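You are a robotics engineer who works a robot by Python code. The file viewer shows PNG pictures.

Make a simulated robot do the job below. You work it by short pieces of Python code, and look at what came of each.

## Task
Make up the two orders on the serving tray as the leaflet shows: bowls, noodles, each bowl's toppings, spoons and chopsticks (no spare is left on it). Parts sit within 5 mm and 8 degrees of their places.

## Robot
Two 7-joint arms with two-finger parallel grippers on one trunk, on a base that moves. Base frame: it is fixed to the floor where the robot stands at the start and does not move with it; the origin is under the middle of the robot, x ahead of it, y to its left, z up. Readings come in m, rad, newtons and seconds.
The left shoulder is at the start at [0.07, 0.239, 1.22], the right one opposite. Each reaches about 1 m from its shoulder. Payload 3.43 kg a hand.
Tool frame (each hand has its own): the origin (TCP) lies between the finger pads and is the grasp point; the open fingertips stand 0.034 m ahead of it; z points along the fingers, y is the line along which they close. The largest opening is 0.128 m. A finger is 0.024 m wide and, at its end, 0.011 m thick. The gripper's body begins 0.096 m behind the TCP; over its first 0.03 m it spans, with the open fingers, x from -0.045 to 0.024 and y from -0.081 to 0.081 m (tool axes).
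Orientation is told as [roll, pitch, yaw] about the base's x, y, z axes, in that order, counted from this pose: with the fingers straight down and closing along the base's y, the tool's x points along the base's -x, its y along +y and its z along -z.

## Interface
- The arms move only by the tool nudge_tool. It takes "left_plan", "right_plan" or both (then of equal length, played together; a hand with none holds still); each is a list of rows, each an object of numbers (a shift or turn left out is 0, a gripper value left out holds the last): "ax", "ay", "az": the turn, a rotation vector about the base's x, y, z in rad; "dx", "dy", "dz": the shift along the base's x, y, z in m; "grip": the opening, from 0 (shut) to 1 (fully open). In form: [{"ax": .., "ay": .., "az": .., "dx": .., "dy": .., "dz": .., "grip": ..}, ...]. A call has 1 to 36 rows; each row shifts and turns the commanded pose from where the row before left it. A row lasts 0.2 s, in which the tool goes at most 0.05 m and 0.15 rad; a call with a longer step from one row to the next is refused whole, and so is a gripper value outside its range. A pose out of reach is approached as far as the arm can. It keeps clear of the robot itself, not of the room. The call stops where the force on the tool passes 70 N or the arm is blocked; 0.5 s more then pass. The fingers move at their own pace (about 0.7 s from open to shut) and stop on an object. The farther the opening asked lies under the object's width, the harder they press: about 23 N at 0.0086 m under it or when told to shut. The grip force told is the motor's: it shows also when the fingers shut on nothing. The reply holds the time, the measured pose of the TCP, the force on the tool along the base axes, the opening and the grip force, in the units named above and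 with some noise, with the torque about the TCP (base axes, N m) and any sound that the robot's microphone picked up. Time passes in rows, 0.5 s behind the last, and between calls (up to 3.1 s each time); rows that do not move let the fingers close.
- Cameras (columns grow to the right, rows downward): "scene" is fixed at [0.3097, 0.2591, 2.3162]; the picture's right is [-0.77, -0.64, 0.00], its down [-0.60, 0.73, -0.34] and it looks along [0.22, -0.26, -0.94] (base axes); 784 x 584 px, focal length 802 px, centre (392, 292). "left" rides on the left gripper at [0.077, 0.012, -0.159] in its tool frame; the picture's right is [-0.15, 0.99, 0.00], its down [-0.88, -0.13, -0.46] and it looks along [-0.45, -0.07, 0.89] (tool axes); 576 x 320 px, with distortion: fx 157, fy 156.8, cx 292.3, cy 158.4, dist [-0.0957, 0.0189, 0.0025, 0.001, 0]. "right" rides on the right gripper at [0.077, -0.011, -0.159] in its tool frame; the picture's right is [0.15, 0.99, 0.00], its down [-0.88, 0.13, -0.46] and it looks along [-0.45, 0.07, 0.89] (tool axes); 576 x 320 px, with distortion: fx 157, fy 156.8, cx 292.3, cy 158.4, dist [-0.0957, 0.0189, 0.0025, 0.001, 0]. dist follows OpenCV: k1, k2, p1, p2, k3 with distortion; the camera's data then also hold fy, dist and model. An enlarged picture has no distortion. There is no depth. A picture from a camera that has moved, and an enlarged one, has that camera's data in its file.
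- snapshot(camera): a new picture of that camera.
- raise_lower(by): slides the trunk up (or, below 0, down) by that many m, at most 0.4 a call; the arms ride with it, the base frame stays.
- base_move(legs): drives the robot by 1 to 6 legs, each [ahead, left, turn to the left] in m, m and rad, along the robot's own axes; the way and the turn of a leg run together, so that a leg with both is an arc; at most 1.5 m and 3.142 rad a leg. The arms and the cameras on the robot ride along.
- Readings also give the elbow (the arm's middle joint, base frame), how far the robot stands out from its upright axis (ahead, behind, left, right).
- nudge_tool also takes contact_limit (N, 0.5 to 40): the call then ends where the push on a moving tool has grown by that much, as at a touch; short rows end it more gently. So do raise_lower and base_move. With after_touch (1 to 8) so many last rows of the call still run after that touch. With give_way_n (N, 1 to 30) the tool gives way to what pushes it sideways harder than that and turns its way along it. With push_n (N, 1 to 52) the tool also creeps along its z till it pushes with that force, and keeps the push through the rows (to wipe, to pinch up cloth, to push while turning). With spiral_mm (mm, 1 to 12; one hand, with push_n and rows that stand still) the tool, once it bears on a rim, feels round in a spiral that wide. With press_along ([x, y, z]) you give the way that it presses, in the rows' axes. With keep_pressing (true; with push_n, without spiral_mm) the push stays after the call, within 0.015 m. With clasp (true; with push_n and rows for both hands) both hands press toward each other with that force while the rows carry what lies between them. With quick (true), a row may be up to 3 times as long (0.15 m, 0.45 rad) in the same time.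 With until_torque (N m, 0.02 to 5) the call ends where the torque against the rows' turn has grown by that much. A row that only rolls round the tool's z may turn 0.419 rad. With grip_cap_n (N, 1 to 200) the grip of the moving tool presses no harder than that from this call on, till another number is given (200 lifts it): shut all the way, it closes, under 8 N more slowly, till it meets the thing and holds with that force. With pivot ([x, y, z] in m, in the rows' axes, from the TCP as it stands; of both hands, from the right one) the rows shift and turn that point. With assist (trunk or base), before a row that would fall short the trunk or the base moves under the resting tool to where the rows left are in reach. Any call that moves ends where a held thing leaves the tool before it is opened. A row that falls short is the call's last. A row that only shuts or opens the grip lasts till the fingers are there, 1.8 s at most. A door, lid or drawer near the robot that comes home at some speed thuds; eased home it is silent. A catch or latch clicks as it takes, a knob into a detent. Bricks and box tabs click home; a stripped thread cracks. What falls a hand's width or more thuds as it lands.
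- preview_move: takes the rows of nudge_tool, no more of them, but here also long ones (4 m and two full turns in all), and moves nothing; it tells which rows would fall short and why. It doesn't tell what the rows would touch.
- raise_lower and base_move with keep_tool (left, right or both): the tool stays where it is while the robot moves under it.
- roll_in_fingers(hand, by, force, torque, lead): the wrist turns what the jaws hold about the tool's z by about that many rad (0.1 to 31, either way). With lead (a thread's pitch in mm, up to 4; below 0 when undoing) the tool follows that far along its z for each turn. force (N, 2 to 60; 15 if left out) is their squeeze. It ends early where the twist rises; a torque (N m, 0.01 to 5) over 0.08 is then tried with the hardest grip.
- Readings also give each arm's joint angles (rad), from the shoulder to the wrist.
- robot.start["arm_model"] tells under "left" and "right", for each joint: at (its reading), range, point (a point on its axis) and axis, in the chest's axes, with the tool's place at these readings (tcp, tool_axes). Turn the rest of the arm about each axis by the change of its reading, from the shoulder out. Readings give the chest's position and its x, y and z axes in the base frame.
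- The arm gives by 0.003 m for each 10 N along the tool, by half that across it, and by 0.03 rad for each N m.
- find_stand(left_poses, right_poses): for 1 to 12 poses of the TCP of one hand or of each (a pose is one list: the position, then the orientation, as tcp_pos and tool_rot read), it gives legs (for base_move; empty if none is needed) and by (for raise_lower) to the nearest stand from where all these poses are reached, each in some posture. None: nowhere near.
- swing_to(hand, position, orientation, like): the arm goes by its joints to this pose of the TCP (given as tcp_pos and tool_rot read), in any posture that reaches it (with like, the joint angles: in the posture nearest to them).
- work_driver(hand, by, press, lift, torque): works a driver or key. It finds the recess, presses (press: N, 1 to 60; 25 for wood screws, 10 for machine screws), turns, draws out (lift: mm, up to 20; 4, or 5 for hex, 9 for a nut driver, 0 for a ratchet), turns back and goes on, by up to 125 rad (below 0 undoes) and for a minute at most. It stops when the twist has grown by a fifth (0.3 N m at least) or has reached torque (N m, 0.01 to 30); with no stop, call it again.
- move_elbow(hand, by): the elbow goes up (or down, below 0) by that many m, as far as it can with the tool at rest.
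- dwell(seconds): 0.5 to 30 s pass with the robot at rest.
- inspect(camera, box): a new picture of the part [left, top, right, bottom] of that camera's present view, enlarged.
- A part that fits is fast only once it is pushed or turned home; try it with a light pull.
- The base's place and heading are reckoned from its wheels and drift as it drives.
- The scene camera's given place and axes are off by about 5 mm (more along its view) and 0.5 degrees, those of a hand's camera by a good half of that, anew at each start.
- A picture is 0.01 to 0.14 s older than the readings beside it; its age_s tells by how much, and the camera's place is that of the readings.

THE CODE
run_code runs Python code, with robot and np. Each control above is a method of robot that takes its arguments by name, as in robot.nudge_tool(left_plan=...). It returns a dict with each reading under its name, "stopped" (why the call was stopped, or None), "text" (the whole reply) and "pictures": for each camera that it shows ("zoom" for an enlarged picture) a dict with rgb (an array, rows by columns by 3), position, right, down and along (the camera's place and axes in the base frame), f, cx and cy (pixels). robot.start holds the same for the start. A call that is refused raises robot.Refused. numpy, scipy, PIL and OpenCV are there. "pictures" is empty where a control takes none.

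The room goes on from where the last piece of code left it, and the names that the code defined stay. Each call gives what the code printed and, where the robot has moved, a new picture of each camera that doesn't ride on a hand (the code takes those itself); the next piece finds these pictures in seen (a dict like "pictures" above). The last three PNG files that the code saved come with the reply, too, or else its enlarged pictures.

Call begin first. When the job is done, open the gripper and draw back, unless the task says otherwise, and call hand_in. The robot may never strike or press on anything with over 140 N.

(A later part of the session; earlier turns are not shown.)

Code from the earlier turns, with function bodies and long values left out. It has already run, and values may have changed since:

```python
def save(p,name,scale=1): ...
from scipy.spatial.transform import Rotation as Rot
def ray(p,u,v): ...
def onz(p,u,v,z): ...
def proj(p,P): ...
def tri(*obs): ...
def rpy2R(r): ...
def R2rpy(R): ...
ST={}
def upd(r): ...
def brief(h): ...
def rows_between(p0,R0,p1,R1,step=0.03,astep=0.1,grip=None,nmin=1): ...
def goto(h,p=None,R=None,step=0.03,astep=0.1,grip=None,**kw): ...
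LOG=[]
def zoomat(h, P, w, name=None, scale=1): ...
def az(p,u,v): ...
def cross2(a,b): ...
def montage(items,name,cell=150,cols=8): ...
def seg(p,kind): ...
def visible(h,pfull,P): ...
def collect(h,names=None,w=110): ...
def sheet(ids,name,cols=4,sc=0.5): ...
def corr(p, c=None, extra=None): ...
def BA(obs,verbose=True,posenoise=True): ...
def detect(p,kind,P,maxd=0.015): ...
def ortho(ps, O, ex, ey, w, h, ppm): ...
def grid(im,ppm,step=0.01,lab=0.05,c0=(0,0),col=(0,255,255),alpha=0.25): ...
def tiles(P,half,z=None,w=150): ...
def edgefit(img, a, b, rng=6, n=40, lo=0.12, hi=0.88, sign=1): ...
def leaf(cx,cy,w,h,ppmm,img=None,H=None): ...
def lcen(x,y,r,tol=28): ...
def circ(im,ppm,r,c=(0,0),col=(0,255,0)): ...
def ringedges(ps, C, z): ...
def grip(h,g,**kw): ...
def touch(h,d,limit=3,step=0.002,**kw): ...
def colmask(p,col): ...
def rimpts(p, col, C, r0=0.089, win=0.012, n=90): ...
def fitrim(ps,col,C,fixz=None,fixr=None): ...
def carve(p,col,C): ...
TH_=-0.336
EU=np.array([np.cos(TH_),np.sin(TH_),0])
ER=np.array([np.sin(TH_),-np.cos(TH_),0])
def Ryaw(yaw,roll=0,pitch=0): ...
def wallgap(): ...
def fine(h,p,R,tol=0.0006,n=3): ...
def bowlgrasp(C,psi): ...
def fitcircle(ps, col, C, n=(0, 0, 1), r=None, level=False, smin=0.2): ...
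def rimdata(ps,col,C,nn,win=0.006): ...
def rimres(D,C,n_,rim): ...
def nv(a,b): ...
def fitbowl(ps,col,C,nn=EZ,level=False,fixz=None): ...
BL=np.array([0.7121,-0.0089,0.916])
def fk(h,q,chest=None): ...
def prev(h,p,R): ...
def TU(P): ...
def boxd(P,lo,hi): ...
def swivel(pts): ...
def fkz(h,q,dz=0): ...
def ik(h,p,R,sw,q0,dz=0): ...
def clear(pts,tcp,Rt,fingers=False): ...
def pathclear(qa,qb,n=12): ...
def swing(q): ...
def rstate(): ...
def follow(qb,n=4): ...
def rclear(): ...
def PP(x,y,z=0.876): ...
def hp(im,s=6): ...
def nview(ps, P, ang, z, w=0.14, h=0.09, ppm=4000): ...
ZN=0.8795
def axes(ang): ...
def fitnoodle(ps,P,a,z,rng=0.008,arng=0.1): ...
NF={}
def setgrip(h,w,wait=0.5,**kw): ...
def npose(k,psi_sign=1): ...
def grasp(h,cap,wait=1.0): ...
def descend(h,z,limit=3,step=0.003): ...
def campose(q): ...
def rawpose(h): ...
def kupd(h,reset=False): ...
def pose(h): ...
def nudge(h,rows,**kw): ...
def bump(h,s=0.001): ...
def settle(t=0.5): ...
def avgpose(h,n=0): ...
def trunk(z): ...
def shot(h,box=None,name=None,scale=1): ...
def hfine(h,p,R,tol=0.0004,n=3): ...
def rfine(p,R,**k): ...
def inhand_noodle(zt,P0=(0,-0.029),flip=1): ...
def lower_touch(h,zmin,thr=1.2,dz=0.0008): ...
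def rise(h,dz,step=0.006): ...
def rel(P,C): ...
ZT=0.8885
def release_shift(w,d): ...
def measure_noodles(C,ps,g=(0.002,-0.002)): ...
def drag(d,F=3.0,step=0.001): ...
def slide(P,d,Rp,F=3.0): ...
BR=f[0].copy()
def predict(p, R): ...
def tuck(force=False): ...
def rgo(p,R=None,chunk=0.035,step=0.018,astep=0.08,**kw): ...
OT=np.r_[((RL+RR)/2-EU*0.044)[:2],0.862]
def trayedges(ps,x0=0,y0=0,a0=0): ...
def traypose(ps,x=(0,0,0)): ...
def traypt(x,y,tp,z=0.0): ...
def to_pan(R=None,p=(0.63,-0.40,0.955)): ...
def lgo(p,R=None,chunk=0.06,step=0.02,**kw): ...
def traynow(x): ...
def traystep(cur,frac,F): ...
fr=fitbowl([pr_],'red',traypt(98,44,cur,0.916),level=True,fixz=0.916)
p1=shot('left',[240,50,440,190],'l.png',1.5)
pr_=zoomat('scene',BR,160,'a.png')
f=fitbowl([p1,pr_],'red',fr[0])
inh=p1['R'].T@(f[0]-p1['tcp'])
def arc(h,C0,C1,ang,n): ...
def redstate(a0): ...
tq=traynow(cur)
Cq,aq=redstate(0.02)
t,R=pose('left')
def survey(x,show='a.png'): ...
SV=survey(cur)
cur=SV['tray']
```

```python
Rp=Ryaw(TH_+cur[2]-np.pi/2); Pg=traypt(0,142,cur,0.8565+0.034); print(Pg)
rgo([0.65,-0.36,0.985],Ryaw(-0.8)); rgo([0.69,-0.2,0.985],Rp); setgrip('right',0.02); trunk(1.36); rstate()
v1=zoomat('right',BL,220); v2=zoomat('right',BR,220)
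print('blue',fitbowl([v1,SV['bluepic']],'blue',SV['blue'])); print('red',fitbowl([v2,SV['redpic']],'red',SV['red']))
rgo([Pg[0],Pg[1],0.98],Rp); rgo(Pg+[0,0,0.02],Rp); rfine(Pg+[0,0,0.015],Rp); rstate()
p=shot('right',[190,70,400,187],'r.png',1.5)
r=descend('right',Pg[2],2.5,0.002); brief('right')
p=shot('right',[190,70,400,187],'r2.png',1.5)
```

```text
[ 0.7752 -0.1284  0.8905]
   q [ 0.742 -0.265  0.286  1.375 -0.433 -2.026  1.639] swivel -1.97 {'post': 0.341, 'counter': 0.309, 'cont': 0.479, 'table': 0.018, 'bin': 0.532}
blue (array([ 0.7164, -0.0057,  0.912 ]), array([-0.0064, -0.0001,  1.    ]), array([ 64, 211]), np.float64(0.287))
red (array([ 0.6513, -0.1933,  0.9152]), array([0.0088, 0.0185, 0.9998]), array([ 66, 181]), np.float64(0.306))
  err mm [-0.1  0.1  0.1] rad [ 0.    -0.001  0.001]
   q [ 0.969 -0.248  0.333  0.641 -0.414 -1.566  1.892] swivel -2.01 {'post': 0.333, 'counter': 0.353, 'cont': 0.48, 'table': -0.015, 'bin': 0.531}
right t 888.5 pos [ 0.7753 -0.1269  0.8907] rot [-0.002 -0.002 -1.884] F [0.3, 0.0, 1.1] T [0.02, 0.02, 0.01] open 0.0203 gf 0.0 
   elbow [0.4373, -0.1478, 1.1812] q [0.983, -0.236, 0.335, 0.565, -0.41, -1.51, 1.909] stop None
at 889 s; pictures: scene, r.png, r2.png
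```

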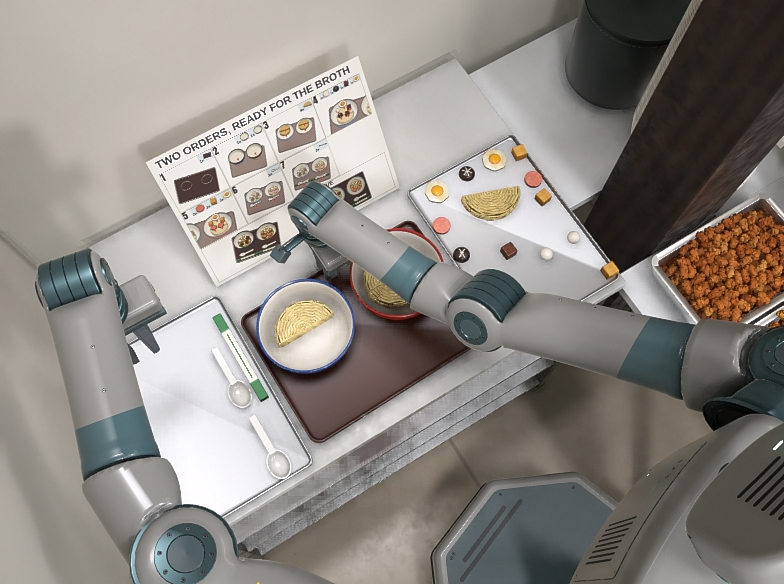

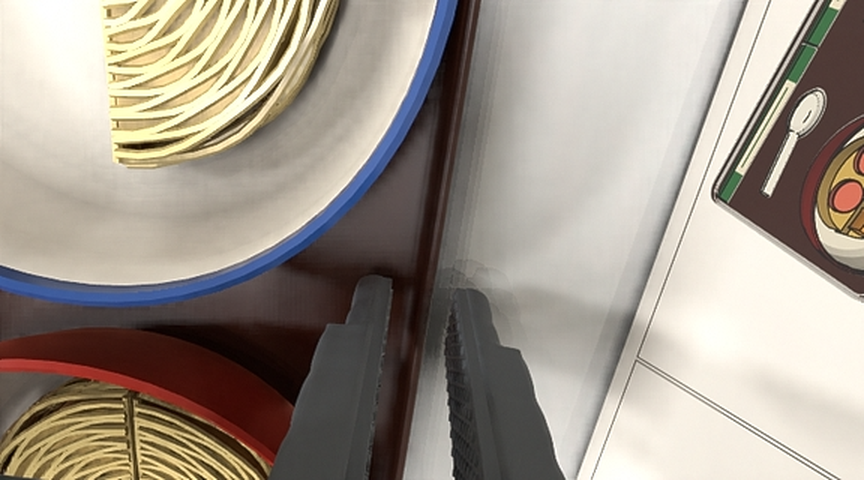

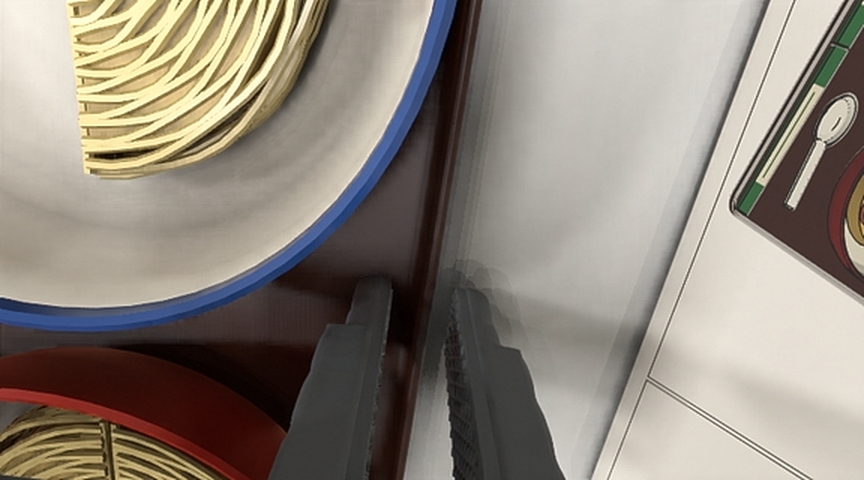

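```python
grasp('right',16); tq=traynow(cur); print(tq); cur=tq[0]
for i in range(4):
    if np.hypot(*cur[:2])<0.7 and abs(cur[2])<0.004: break
    d=(traypt(0,142,(0,0,0))-traypt(0,142,cur))*0.85; da=-cur[2]*0.85; n=int(max(3,np.linalg.norm(d)/0.001))
    nudge('right',[dict(dx=float(d[0]/n),dy=float(d[1]/n),az=float(da/n))]*n); settle(1)
    tq=traynow(cur*0.5); print(tq,ST['right_ft_force'],ST['right_ft_torque'],ST['right_opening']); cur=tq[0]
save(LOG[-3],'a.png',0.4)
```

```text
grip 0.0038 14.1 [1.0, 0.3, 0.8]
(array([-4.5113, -0.644 ,  0.0238]), {'far': 9, 'near': 46, 'left': 34, 'right': 4}, 0.16)
(array([-0.7337, -1.4792,  0.01  ]), {'far': 9, 'near': 46, 'left': 34, 'right': 4}, 0.12) [1.2, 2.4, 1.0] [0.05, 0.02, 0.04] 0.0038
(array([ 0.0102, -1.2337,  0.0073]), {'far': 9, 'near': 47, 'left': 34, 'right': 4}, 0.12) [1.0, 2.9, 0.2] [-0.02, 0.0, 0.18] 0.0038
(array([ 0.8659, -0.3082,  0.0027]), {'far': 10, 'near': 47, 'left': 34, 'right': 4}, 0.1) [0.1, 2.5, 0.2] [0.07, -0.02, 0.15] 0.0038
(array([ 1.109 , -0.024 ,  0.0012]), {'far': 9, 'near': 48, 'left': 34, 'right': 4}, 0.1) [-2.7, 0.5, -0.2] [0.03, 0.03, 0.21] 0.0038
at 900 s; pictures: scene, a.png
```

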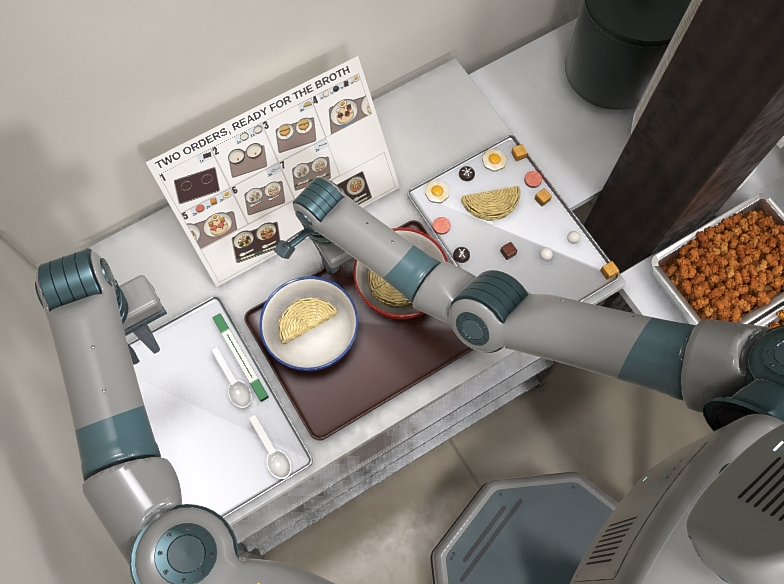

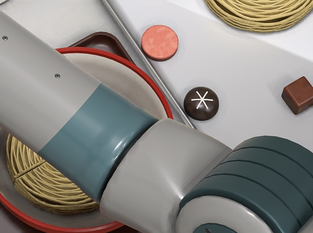

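```python
setgrip('right',0.018,1.0); rise('right',0.02,0.004); rise('right',0.07,0.012); setgrip('right',0.128)
trunk(1.41)
rgo([0.70,-0.06,0.99],Ryaw(-0.6)); vb1=shot('right',[170,30,420,169],'r.png',1.5); rstate()
rgo([0.66,-0.16,0.99],Ryaw(-0.4)); vb2=zoomat('right',BL,220); vr1=zoomat('right',BR,240); rstate()
to_pan(Ryaw(0.3),(0.63,-0.40,0.955))
SV=survey(cur); cur=SV['tray']
for col,vs in(('blue',[vb1,vb2]),('red',[vr1])):
    f=fitbowl(vs+[SV[col+'pic']],col,SV[col]); print(col,f,rel(f[0],traypt(98 if col=='red' else -98,44,cur)))
```

```text
q [ 0.756 -0.265 -0.075  1.183 -0.148 -1.957  0.778] swivel -1.71 {'post': 0.343, 'counter': 0.332, 'cont': 0.493, 'table': 0.023, 'bin': 0.556}
>> right hand out of reach, approached as far as the arm can: row 1 (row 1: the arm would meet the robot's body; short by 0.009 m and 0.017 rad)
>> right hand out of reach, approached as far as the arm can: row 1 (row 1: the arm would meet the robot's body; short by 0.017 m and 0.035 rad)
   q [ 0.684 -0.269  0.052  1.347 -0.265 -2.025  0.504] swivel -1.82 {'post': 0.344, 'counter': 0.314, 'cont': 0.49, 'table': 0.023, 'bin': 0.557}
   q [ 0.613 -0.035  0.304  1.456 -0.22  -2.021 -0.239] swivel -1.78 {'post': 0.26, 'counter': 0.22, 'cont': 0.438, 'table': 0.024, 'bin': 0.36}
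   q [ 0.543  0.127  0.274  1.412 -0.037 -1.958 -0.613] swivel -1.61 {'post': 0.198, 'counter': 0.151, 'cont': 0.362, 'table': -0.011, 'bin': 0.295}
tray (array([ 1.3166, -0.008 ,  0.0013]), {'far': 23, 'near': 50, 'left': 34, 'right': 34}, 0.15)
blue bowl vs ring [-0.   2.6] (array([210]), np.float64(0.299))
    far vs ring [-0.7  5.3] -0.005 0.87
    near vs ring [-5.8  7.6] -0.12 0.12
red bowl vs ring [ 2.7 -0.3] (array([160]), np.float64(0.101))
    far vs ring [-0.3  5. ] -0.01 0.88
    near vs ring [-0.   3.3] -0.005 0.91
blue (array([ 0.7142, -0.0122,  0.9171]), array([-0.0122,  0.0107,  0.9999]), array([ 73, 169, 209]), np.float64(0.391)) [-0.1  2.7]
red (array([ 0.6459, -0.1987,  0.9176]), array([-0.0129,  0.0036,  0.9999]), array([192, 160]), np.float64(0.309)) [ 2.5 -0.5]
at 930 s; pictures: scene, r.png, a.png
```

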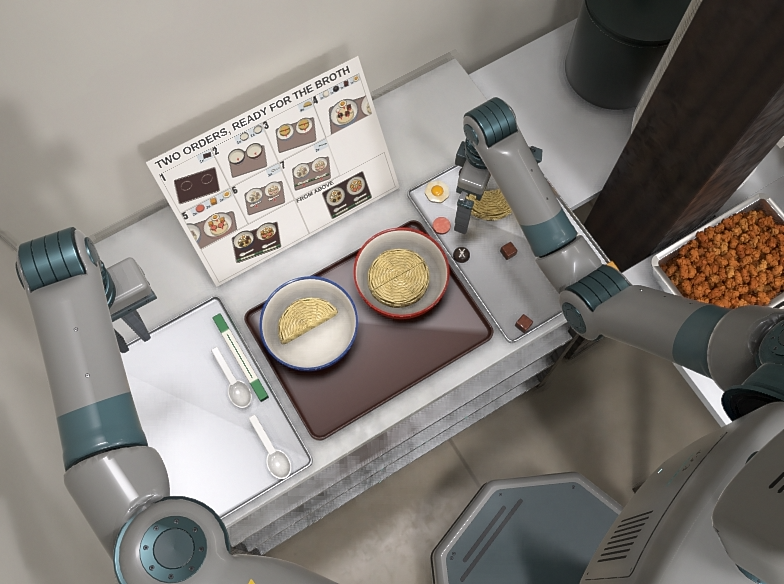

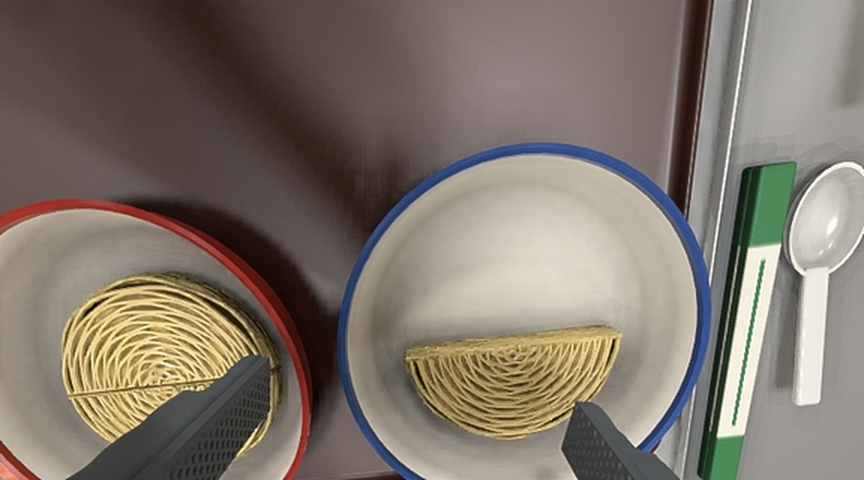

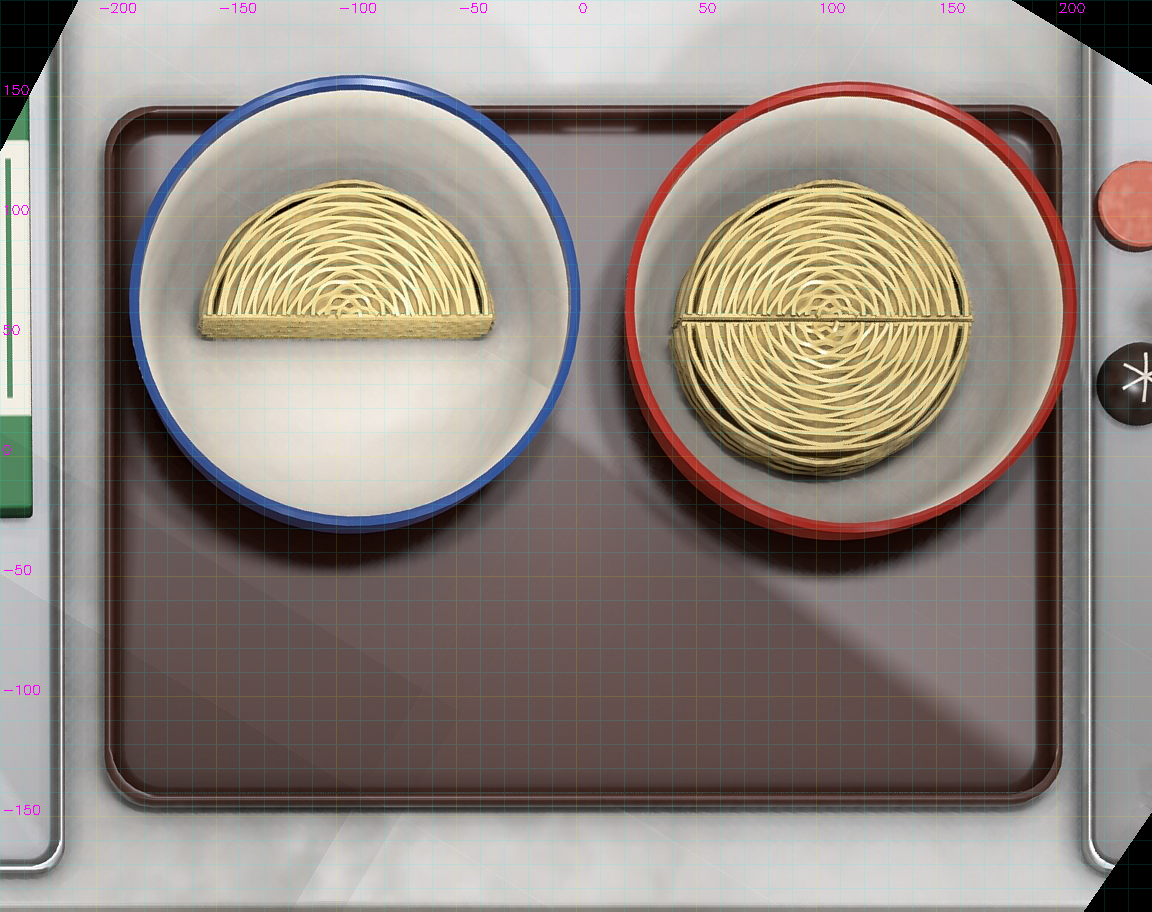

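```python
def bowlnow(col,C):
    p=zoomat('scene',C,150); f=fitbowl([p],col,C,level=True,fixz=0.916); return f[0],f[2][0],p
def pushbowl(h,col,C,target,side,go):
    # side=+1: outer pad pushes the rim inward; side=-1: inner pad pushes the wall outward
    d=np.r_[(target-C)[:2],0]; u=d/np.linalg.norm(d); out=-u*side; psi=np.arctan2(u[1],u[0])-np.pi/2
    q=pose(h)[1]; psi0=R2rpy(q)[2]; psi=psi+np.pi*np.round((psi0-psi)/np.pi); R=Ryaw(psi)
    w=0.024; setgrip(h,w); rc=(0.0901+0.003-w/2) if side>0 else (0.0848-0.003+w/2)
    P=np.r_[(C+out*rc)[:2],0.907+0.034]
    go(P+[0,0,0.035],R); hfine(h,P+[0,0,0.015],R,n=2); r=descend(h,P[2],2.5,0.003)
    if r['stopped']: return
    goto(h,pose(h)[0]+u*0.003,R,step=0.001)
    for i in range(6):
        Cn,n,p=bowlnow(col,C); rem=(target-Cn)[:2]@u[:2]; print('   remaining',rel(target,Cn),n,ST[h+'_ft_force'])
        if rem<0.0005: break
        goto(h,pose(h)[0]+u*min(max(rem*0.8,0.0006),0.002),R,step=0.001)
    goto(h,pose(h)[0]-u*0.003,R,step=0.0015); rise(h,0.035,0.008)
rgo([0.63,-0.36,0.975],Ryaw(-0.3))
pushbowl('right','red',SV['red'],traypt(98,44,cur,0.916),1,rgo); rstate()
rgo([0.63,-0.38,0.975],Ryaw(-0.3)); SV=survey(cur,None); cur=SV['tray']; save(SV['redpic'],'a.png')
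```

```text
err mm [-0.3  0.  -0.2] rad [ 0.001 -0.     0.   ]
   remaining [-2.8  0.3] 122 [0.6, 0.3, -0.2]
   remaining [-2.4  0.3] 118 [-0.3, -1.1, 0.0]
   remaining [-0.3 -0.2] 116 [0.3, 0.3, 0.3]
   q [ 0.534 -0.223  0.365  1.606 -0.408 -2.016  0.051] swivel -1.97 {'post': 0.305, 'counter': 0.27, 'cont': 0.486, 'table': 0.01, 'bin': 0.408}
tray (array([ 1.3131, -0.0081,  0.0014]), {'far': 23, 'near': 50, 'left': 34, 'right': 34}, 0.18)
blue bowl vs ring [-0.1  2.6] (array([204]), np.float64(0.199))
    far vs ring [-0.7  5.3] -0.005 0.87
    near vs ring [-5.8  7.6] -0.12 0.12
red bowl vs ring [0.  0.3] (array([163]), np.float64(0.1))
    far vs ring [-3.   5.7] -0.01 0.88
    near vs ring [-2.7  4. ] -0.005 0.91
at 951 s; pictures: scene, a.png
```

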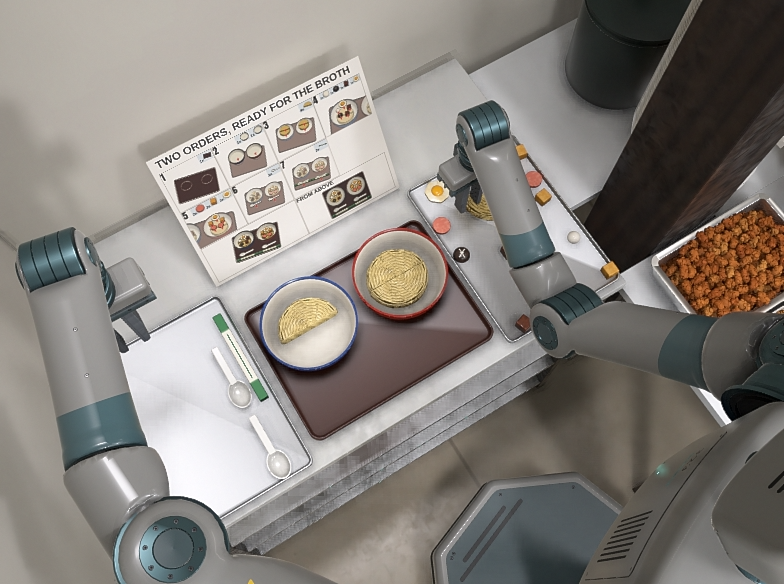

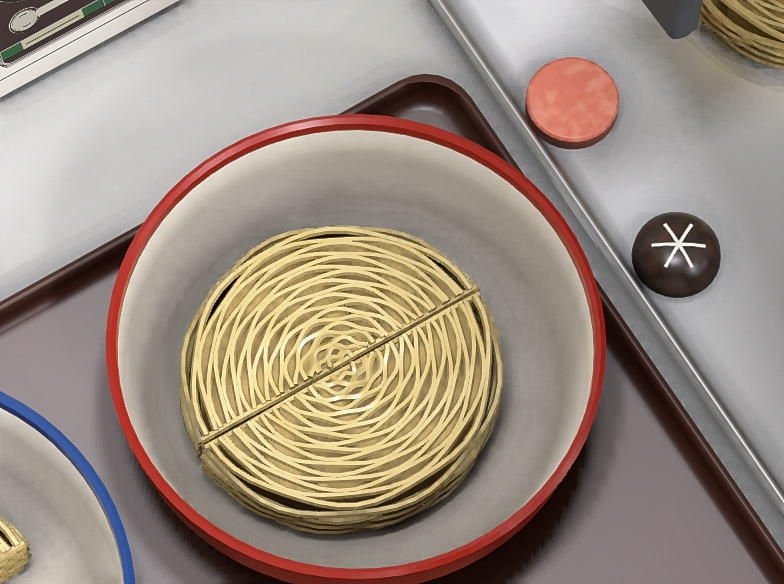

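```python
CR=traypt(98,44,cur); CB=traypt(-98,44,cur)
setgrip('right',0.0,grip_cap_n=14)
rgo([0.64,-0.33,0.975],Ryaw(-1.0,0,0)); rgo([0.64,-0.22,0.975],Ryaw(-1.9,0.2)); rstate()
Rp=Ryaw(TH_-np.pi/2)
g=SV['rednear']; rgo([0.63,-0.19,0.96],Ryaw(-1.9,0.1)); rstate()
slide(g[0]-EU*0.024,np.r_[(CR-EU*0.0013-g[0])[:2],0]-ER*0.0005,Rp); rstate()
g=SV['redfar']; slide(g[0]+EU*0.024,np.r_[(CR+EU*0.0015-g[0])[:2],0]-ER*0.0005,Rp); rstate()
p=shot('right',[190,70,400,187],'r2.png',1.5); m=measure_noodles(CR,[p])
rise('right',0.04,0.012); rgo([0.64,-0.35,0.975],Ryaw(-1.0)); rstate(); SV=survey(cur,None); cur=SV['tray']; save(SV['redpic'],'a.png')
```

```text
q [ 0.45  -0.187  0.129  1.653 -0.284 -1.869  1.726] swivel -1.81 {'post': 0.339, 'counter': 0.246, 'cont': 0.472, 'table': -0.005, 'bin': 0.498}
   q [ 0.459 -0.185  0.073  1.588 -0.248 -1.929  1.805] swivel -1.79 {'post': 0.34, 'counter': 0.248, 'cont': 0.474, 'table': -0.013, 'bin': 0.523}
  err mm [0.3 0.2 0.3] rad [0.001 0.001 0.   ]
   z 0.9261 F 0.0   z 0.9256 F 0.8   z 0.9246 F 0.8   z 0.9239 F 2.7
[1.1, -1.1, 3.5] [ 0.6232 -0.188   0.925 ]
   q [ 0.475 -0.188  0.113  1.482 -0.236 -1.929  1.806] swivel -1.81 {'post': 0.34, 'counter': 0.252, 'cont': 0.476, 'table': -0.015, 'bin': 0.521}
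  err mm [-0.   0.1  0.2] rad [-0.002 -0.003  0.   ]
   z 0.9261 F -0.8   z 0.9258 F 0.3   z 0.9252 F -0.4   z 0.9246 F 0.9   z 0.9241 F 2.2
[1.3, 0.6, 2.7] [ 0.6711 -0.204   0.9251]
   q [ 0.593 -0.157  0.154  1.286 -0.222 -1.852  1.803] swivel -1.80 {'post': 0.327, 'counter': 0.264, 'cont': 0.482, 'table': -0.015, 'bin': 0.51}
   [1.6 1. ] -0.01 0.63
   [ 1.7 -3.3] -0.01 0.81
   q [ 0.55   0.185  0.051  1.457  0.141 -2.011  0.922] swivel -1.43 {'post': 0.182, 'counter': 0.142, 'cont': 0.347, 'table': 0.011, 'bin': 0.348}
tray (array([1.2923, 0.0044, 0.0014]), {'far': 23, 'near': 50, 'left': 34, 'right': 34}, 0.2)
blue bowl vs ring [-0.   2.6] (array([203]), np.float64(0.195))
    far vs ring [-0.7  5.3] -0.005 0.87
    near vs ring [-5.8  7.6] -0.12 0.12
red bowl vs ring [0.  0.3] (array([144]), np.float64(0.103))
    far vs ring [0. 1.] -0.005 0.88
    near vs ring [ 0.  -2.3] -0.01 0.88
at 1001 s; pictures: scene, r2.png, a.png
```

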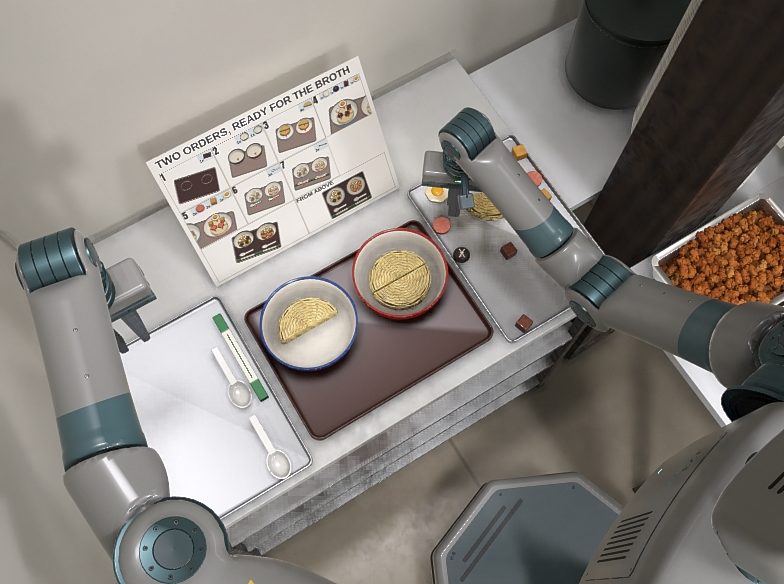

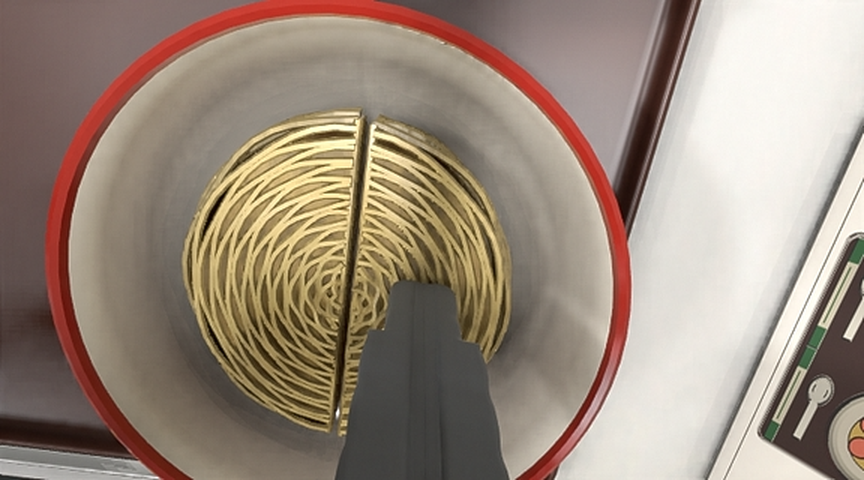

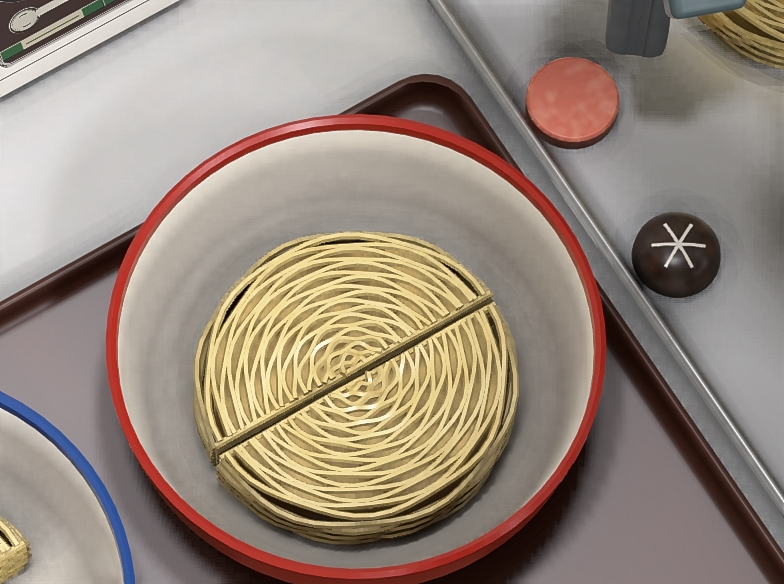

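```python
def elbow_out(want=-1.15):
    for i in range(4):
        c,sw,q=rclear()
        if sw>want-0.06 or sw<-1.52 or c['post']<0.09: break
        upd(robot.move_elbow(hand='right',by=0.012)); bump('right')
    rstate()
elbow_out()
rgo([0.65,-0.2,0.98],Ryaw(-0.3)); trunk(1.40); rgo([0.66,-0.05,0.98],Ryaw(0.9)); rstate()
pushbowl('right','blue',SV['blue'],traypt(-98,44,cur,0.916),-1,rgo); rstate()
setgrip('right',0.0)
Rp=Ryaw(TH_+np.pi/2); rgo([0.72,-0.02,0.975],Rp)
p=shot('right',[190,70,400,187],'r.png',1.5); g=fitnoodle([p],CB+EU*0.003,TH_,ZT); print(rel(g[0],CB),g[1:]); print(fitbowl([p],'blue',CB+[0,0,.916],level=True,fixz=0.916)[0]-CB)
```

```text
q [ 0.56   0.342 -0.171  1.456  0.405 -1.958  1.129] swivel -1.16 {'post': 0.127, 'counter': 0.118, 'cont': 0.295, 'table': 0.01, 'bin': 0.33}
   q [ 0.962  0.202 -1.018  1.353  0.887 -1.77   0.007] swivel -0.66 {'post': 0.234, 'counter': 0.238, 'cont': 0.421, 'table': 0.014, 'bin': 0.378}
  err mm [-0.2  0.2  0. ] rad [-0.002 -0.003 -0.   ]
   remaining [-0.  -2.6] 148 [0.5, -0.4, 0.3]
   remaining [-0.2 -0.8] 148 [1.4, -0.6, 1.0]
   remaining [-0.4  0.4] 145 [1.5, -0.3, -0.3]
   q [ 0.963  0.119 -1.108  1.389  0.894 -1.768 -0.194] swivel -0.64 {'post': 0.269, 'counter': 0.26, 'cont': 0.453, 'table': 0.008, 'bin': 0.414}
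[-1.7  1.3] (np.float64(-0.34600000000000003), 0.7)
[-0.0009  0.001   0.916 ]
at 1032 s; pictures: scene, r.png
```

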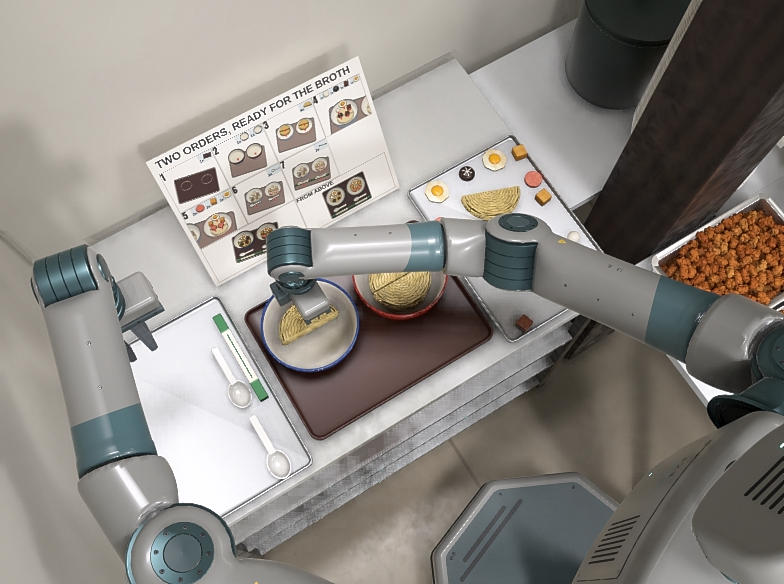

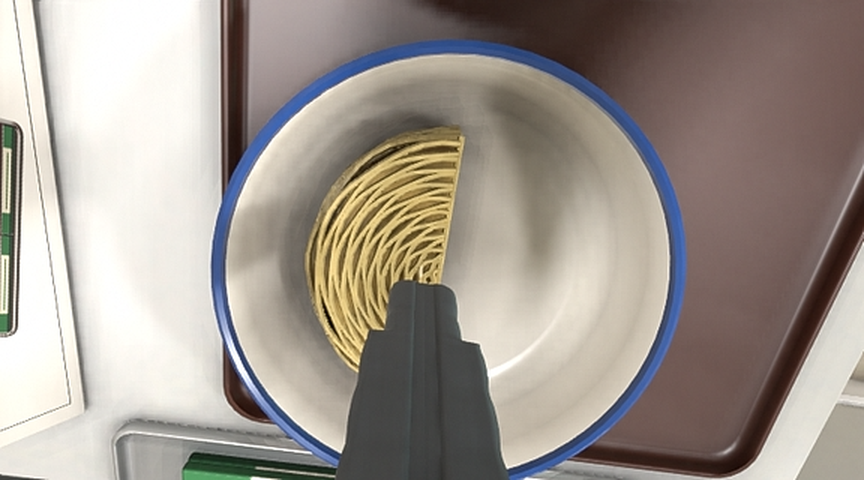

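```python
slide(CB+EU*0.026,EU*0.0068+ER*0.0005,Rp)
p=shot('right',[190,70,400,187],'r.png',1.5); g=fitnoodle([p],CB+EU*0.008,TH_,ZT); print(rel(g[0],CB),g[1:])
rise('right',0.04,0.012)
P,a=NF['D']; ex,ey=axes(a); cD=P+ey*0.029; psiD=a-np.pi/2; print(cD,psiD)
to_pan(Ryaw(psiD),(0.62,-0.42,0.95)); setgrip('right',0.066)
SV=survey(cur,None); cur=SV['tray']
rgo([cD[0],cD[1],0.93],Ryaw(psiD)); rstate(); rfine([cD[0],cD[1],0.921],Ryaw(psiD))
p=shot('right',[190,70,400,187],'r2.png',1.5); f=fitnoodle([p],*NF['D'],ZN); print(f,NF['D'])
```

```text
err mm [ 0.2 -0.3  0.1] rad [-0.     0.001  0.001]
   z 0.9261 F 0.1   z 0.9255 F -0.2   z 0.9248 F 1.0   z 0.9242 F 2.7
[-0.4, 0.5, 3.7] [ 0.7429 -0.0229  0.9249]
[-1.3  8.3] (np.float64(-0.336), 0.6)
[ 0.6044 -0.4431  0.8795] 0.8822963267948967
   q [ 0.604  0.384 -0.305  1.428  0.511 -1.909 -0.822] swivel -1.05 {'post': 0.114, 'counter': 0.124, 'cont': 0.288, 'table': 0.008, 'bin': 0.312}
   q [ 0.496  0.323  0.051  1.417  0.272 -1.93  -0.984] swivel -1.29 {'post': 0.124, 'counter': 0.1, 'cont': 0.284, 'table': -0.015, 'bin': 0.248}
tray (array([1.2802, 0.0262, 0.0015]), {'far': 23, 'near': 50, 'left': 34, 'right': 34}, 0.19)
blue bowl vs ring [ 0.5 -0.4] (array([192]), np.float64(0.198))
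    far vs ring [-0.2 10. ] 0.0 0.89
    near vs ring [ -6.2 -14.7] 0.02 0.09
red bowl vs ring [0.1 0.3] (array([144]), np.float64(0.101))
    far vs ring [0.3 1. ] -0.015 0.87
    near vs ring [ 0.  -2.7] -0.01 0.87
   q [ 0.45   0.351  0.073  1.405  0.293 -1.887 -1.012] swivel -1.26 {'post': 0.114, 'counter': 0.086, 'cont': 0.266, 'table': -0.015, 'bin': 0.222}
  err mm [ 0.2 -0.   0.3] rad [-0.001  0.001  0.001]
(array([ 0.6264, -0.4604,  0.8795]), np.float64(2.458092653589793), 0.9) (array([ 0.6268, -0.4616,  0.8795]), np.float64(2.4530926535897932))
at 1074 s; pictures: scene, r.png, r2.png
```

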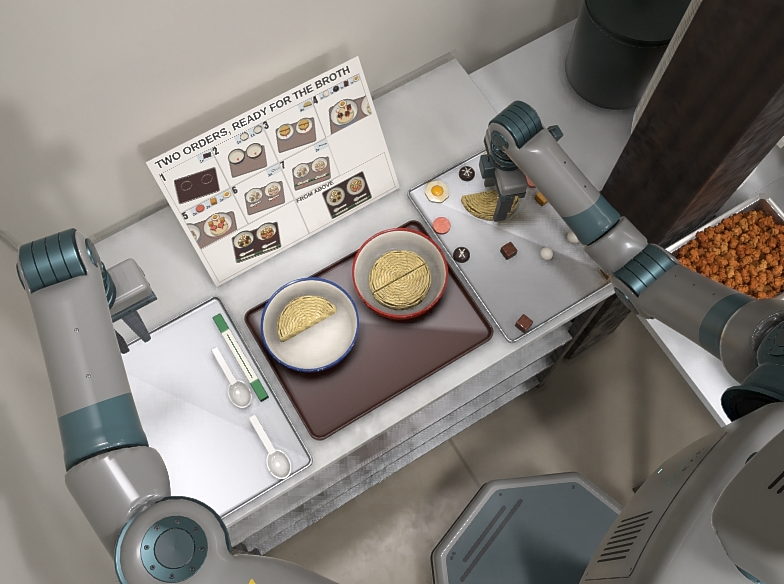

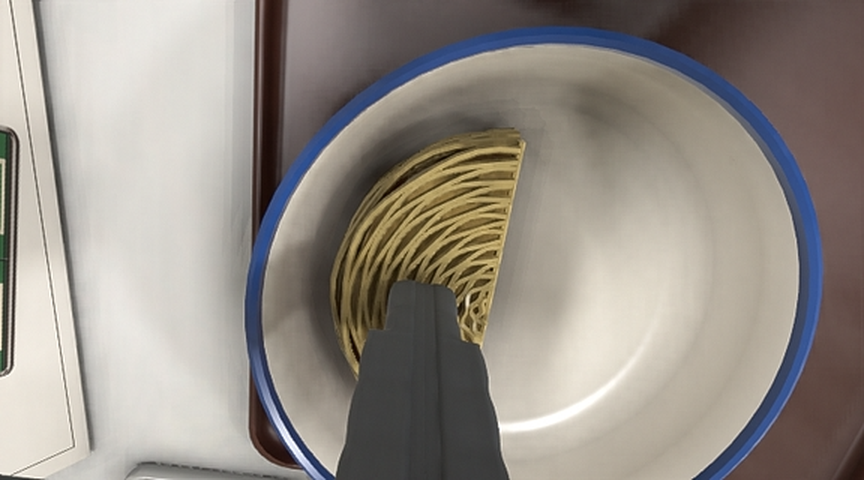

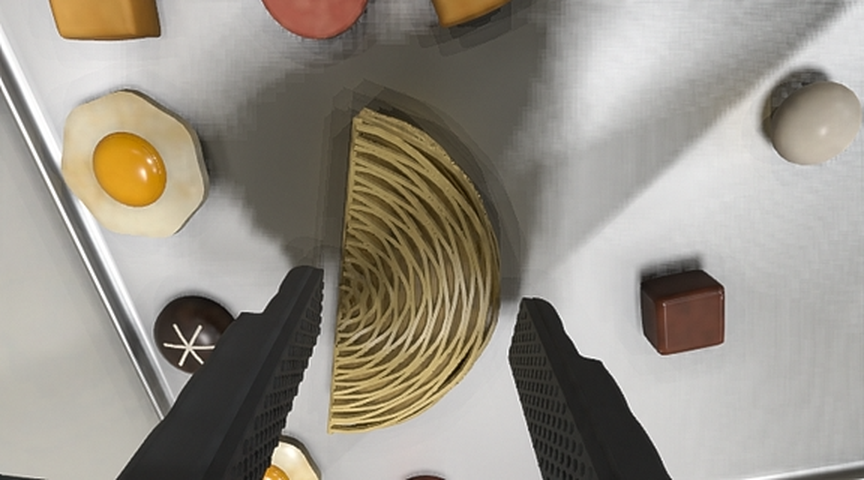

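```python
ZT=0.8905; Rg=Ryaw(psiD); cD=(f[0]+P)/2+ey*0.029
rfine([cD[0],cD[1],0.919],Rg,n=1)
r=descend('right',0.9075,2.5,0.002)
assert not r['stopped']
rfine([cD[0],cD[1],0.9075],Rg,n=1); grasp('right',14); t0,R0=pose('right'); zt=t0[2]-0.881; ih0=inhand_noodle(zt); print(t0,ih0)
rise('right',0.012,0.003); settle(1); ih=inhand_noodle(zt); print(ih,ST['right_ft_force'],ST['right_opening']); assert np.linalg.norm(ih[0]-ih0[0])<0.002
rgo([cD[0],cD[1],0.95],Rg); rgo([0.65,-0.40,0.995],Ryaw(0.9)); rstate()
Rp=Ryaw(TH_+np.pi/2-ih[1]); tp=CB-EU*0.0032+[0,0,t0[2]+0.0092-zt]-Rp@ih[0]; print(tp)
rgo([0.67,-0.2,0.995],Rp); trunk(1.40); rgo([tp[0],tp[1],0.995],Rp); rstate(); print(inhand_noodle(zt))
rgo(tp+[0,0,0.04],Rp); rfine(tp+[0,0,0.035],Rp)
p=shot('right',[190,70,400,187],'r.png',1.5); g=fitnoodle([p],CB+EU*0.009,TH_,ZT); print(rel(g[0],CB),g[1:])
```

```text
err mm [-0.5 -0.1 -0.4] rad [-0.001  0.001  0.   ]
  err mm [-0.2 -0.3  0.2] rad [-0.002  0.001  0.001]
  grip 0.0574 13.4 [0.8, -0.6, 0.3]
[ 0.6042 -0.4422  0.9074] (array([-0.0003, -0.028 ,  0.0264]), np.float64(-0.0024999999999999467), 0.87)
(array([-0.0003, -0.028 ,  0.0264]), np.float64(0.0), 0.87) [0.0, -0.2, -0.9] 0.0574
   q [ 0.597  0.304  0.014  1.403  0.265 -2.007 -0.967] swivel -1.31 {'post': 0.138, 'counter': 0.129, 'cont': 0.309, 'table': 0.028, 'bin': 0.278}
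[ 0.682  -0.0014  0.9166]
   q [ 0.974  0.045 -0.915  1.189  0.763 -1.81  -0.403] swivel -0.80 {'post': 0.289, 'counter': 0.288, 'cont': 0.48, 'table': 0.029, 'bin': 0.441}
(array([-0.0003, -0.028 ,  0.0264]), np.float64(0.0), 0.82)
  err mm [-0.1 -0.3 -0.2] rad [ 0.001  0.002 -0.   ]
[-0.7  8.7] (np.float64(-0.341), 0.71)
at 1101 s; pictures: scene, r.png
```

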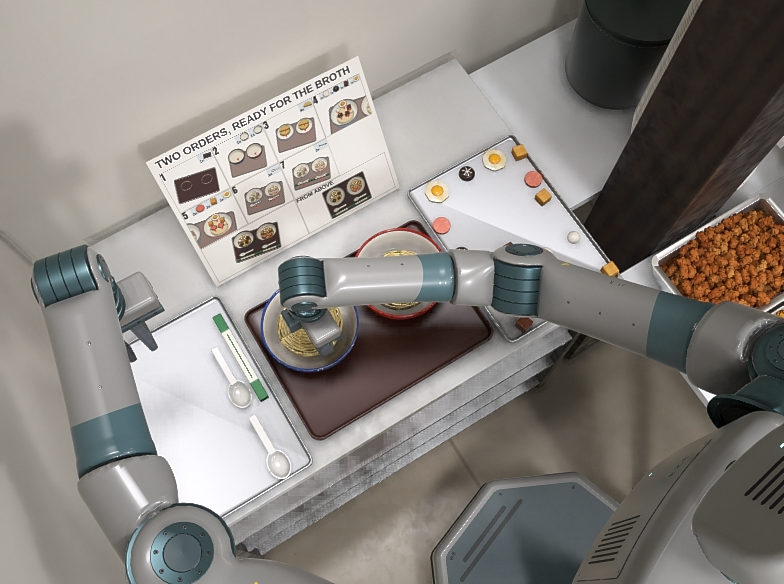

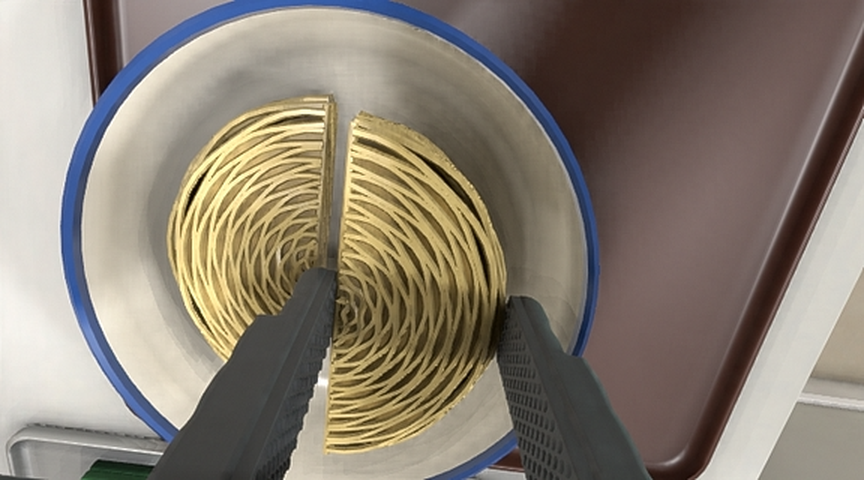

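```python
tp=tp-EU*0.0008
r=goto('right',tp+[0,0,0.012],Rp,step=0.004,contact_limit=2.5); rfine(tp+[0,0,0.011],Rp,n=2)
r=descend('right',tp[2]+0.002,2.0,0.001); lower_touch('right',tp[2]-0.003,1.3,0.0007); brief('right')
if pose('right')[0][2]<tp[2]+0.0025:
    setgrip('right',0.0605,1.0); rise('right',0.014,0.002); settle(1); print(ST['right_ft_force'],ST['right_opening'])
p=shot('right',[190,70,400,187],'r.png',1.5); m=measure_noodles(CB,[p],(0.009,-0.004)); print(rel(fitbowl([p],'blue',CB+[0,0,.916],level=True,fixz=0.916)[0],CB))
```

```text
err mm [ 0.2 -0.1  0.2] rad [-0.002 -0.001 -0.   ]
   z 0.9178 F -1.1   z 0.9170 F 0.9   z 0.9164 F 0.8   z 0.9159 F 3.3
right t 1115.9 pos [ 0.6804 -0.0004  0.9165] rot [ 0.002 -0.004  1.235] F [0.2, 0.1, 3.5] T [-0.03, -0.02, 0.01] open 0.0574 gf 14.0 
   elbow [0.4203, -0.2213, 1.1512] q [0.908, 0.024, -0.949, 1.058, 0.709, -1.651, -0.463] stop None
[0.2, -0.4, -0.2] 0.0608
   [-0.7 14.3] -0.015 0.74
   [-0.3 -4.3] 0.005 0.87
[-0.9 -0.2]
at 1121 s; pictures: scene, r.png
```

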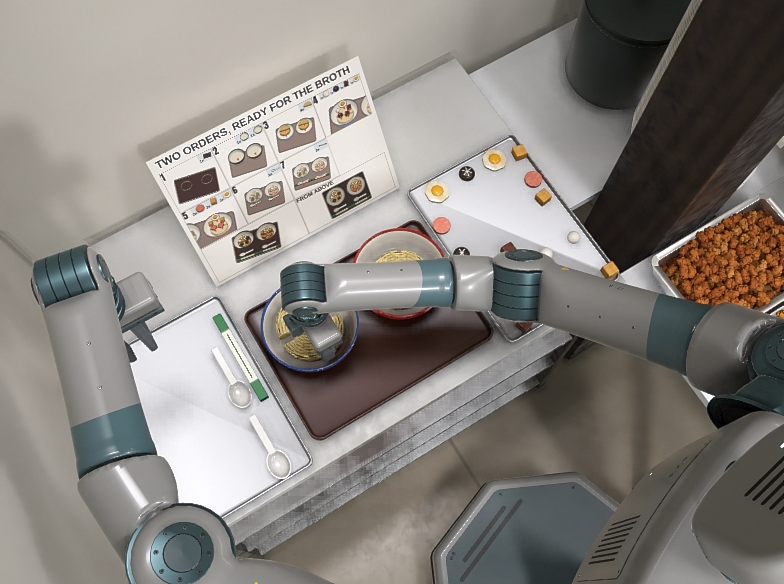

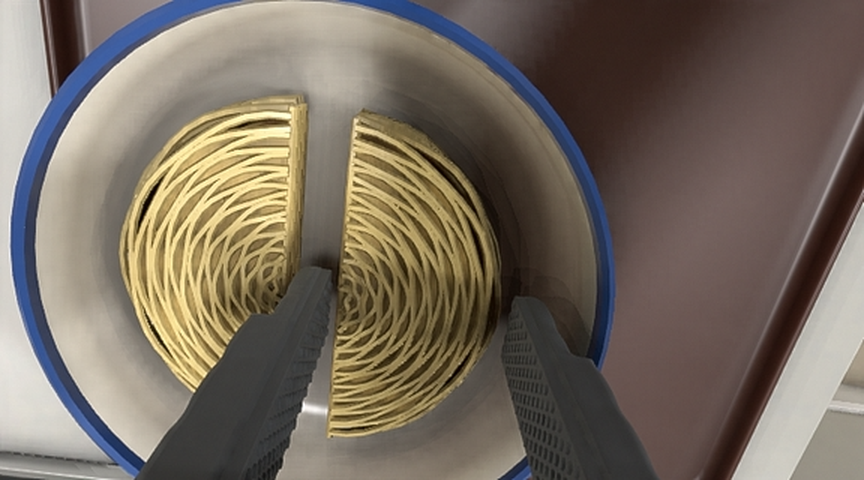

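```python
rise('right',0.008,0.004); setgrip('right',0.0)
slide(m[0][0]+EU*0.022,-EU*0.0115,Rp)
p=shot('right',[190,70,400,187]); m=measure_noodles(CB,[p],(0.003,-0.004))
slide(m[1][0]-EU*0.024,EU*0.0025,Rp)
p=shot('right',[190,70,400,187],'r.png',1.5); m=measure_noodles(CB,[p])
rise('right',0.04,0.012); to_pan(Ryaw(0.3),(0.62,-0.42,0.95)); SV=survey(cur); cur=SV['tray']
```

```text
err mm [ 0.3 -0.  -0. ] rad [0.001 0.003 0.   ]
   z 0.9266 F -1.9   z 0.9260 F -1.4   z 0.9256 F -1.4   z 0.9252 F -0.9   z 0.9249 F 2.0
[1.3, 0.3, 3.6] [ 0.7349 -0.0189  0.924 ]
   [0.  3.3] -0.015 0.63
   [-0.3 -3. ] 0.005 0.79
  err mm [ 0.2 -0.1 -0. ] rad [ 0.002 -0.001 -0.001]
   z 0.9267 F 0.6   z 0.9259 F 0.5   z 0.9253 F 0.1   z 0.9249 F 3.9
[-1.6, -0.1, 3.9] [ 0.6898 -0.0035  0.9247]
   [0.3 2.7] -0.01 0.84
   [ 0.3 -0. ] 0.0 0.58
   q [ 0.588  0.34  -0.244  1.426  0.44  -1.927 -0.581] swivel -1.12 {'post': 0.129, 'counter': 0.126, 'cont': 0.301, 'table': 0.007, 'bin': 0.327}
   q [ 0.492  0.386 -0.037  1.424  0.377 -1.906 -0.326] swivel -1.18 {'post': 0.103, 'counter': 0.094, 'cont': 0.263, 'table': -0.015, 'bin': 0.275}
tray (array([1.2753, 0.0321, 0.0017]), {'far': 23, 'near': 50, 'left': 34, 'right': 34}, 0.2)
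blue bowl vs ring [ 0.5 -0.4] (array([192]), np.float64(0.202))
    far vs ring [0.  2.7] 0.0 0.86
    near vs ring [0.3 0.3] 0.005 0.87
red bowl vs ring [0.1 0.3] (array([146]), np.float64(0.107))
    far vs ring [-0.3  0.3] -0.01 0.87
    near vs ring [-0.3 -3. ] -0.01 0.89
at 1179 s; pictures: scene, r.png, a.png
```

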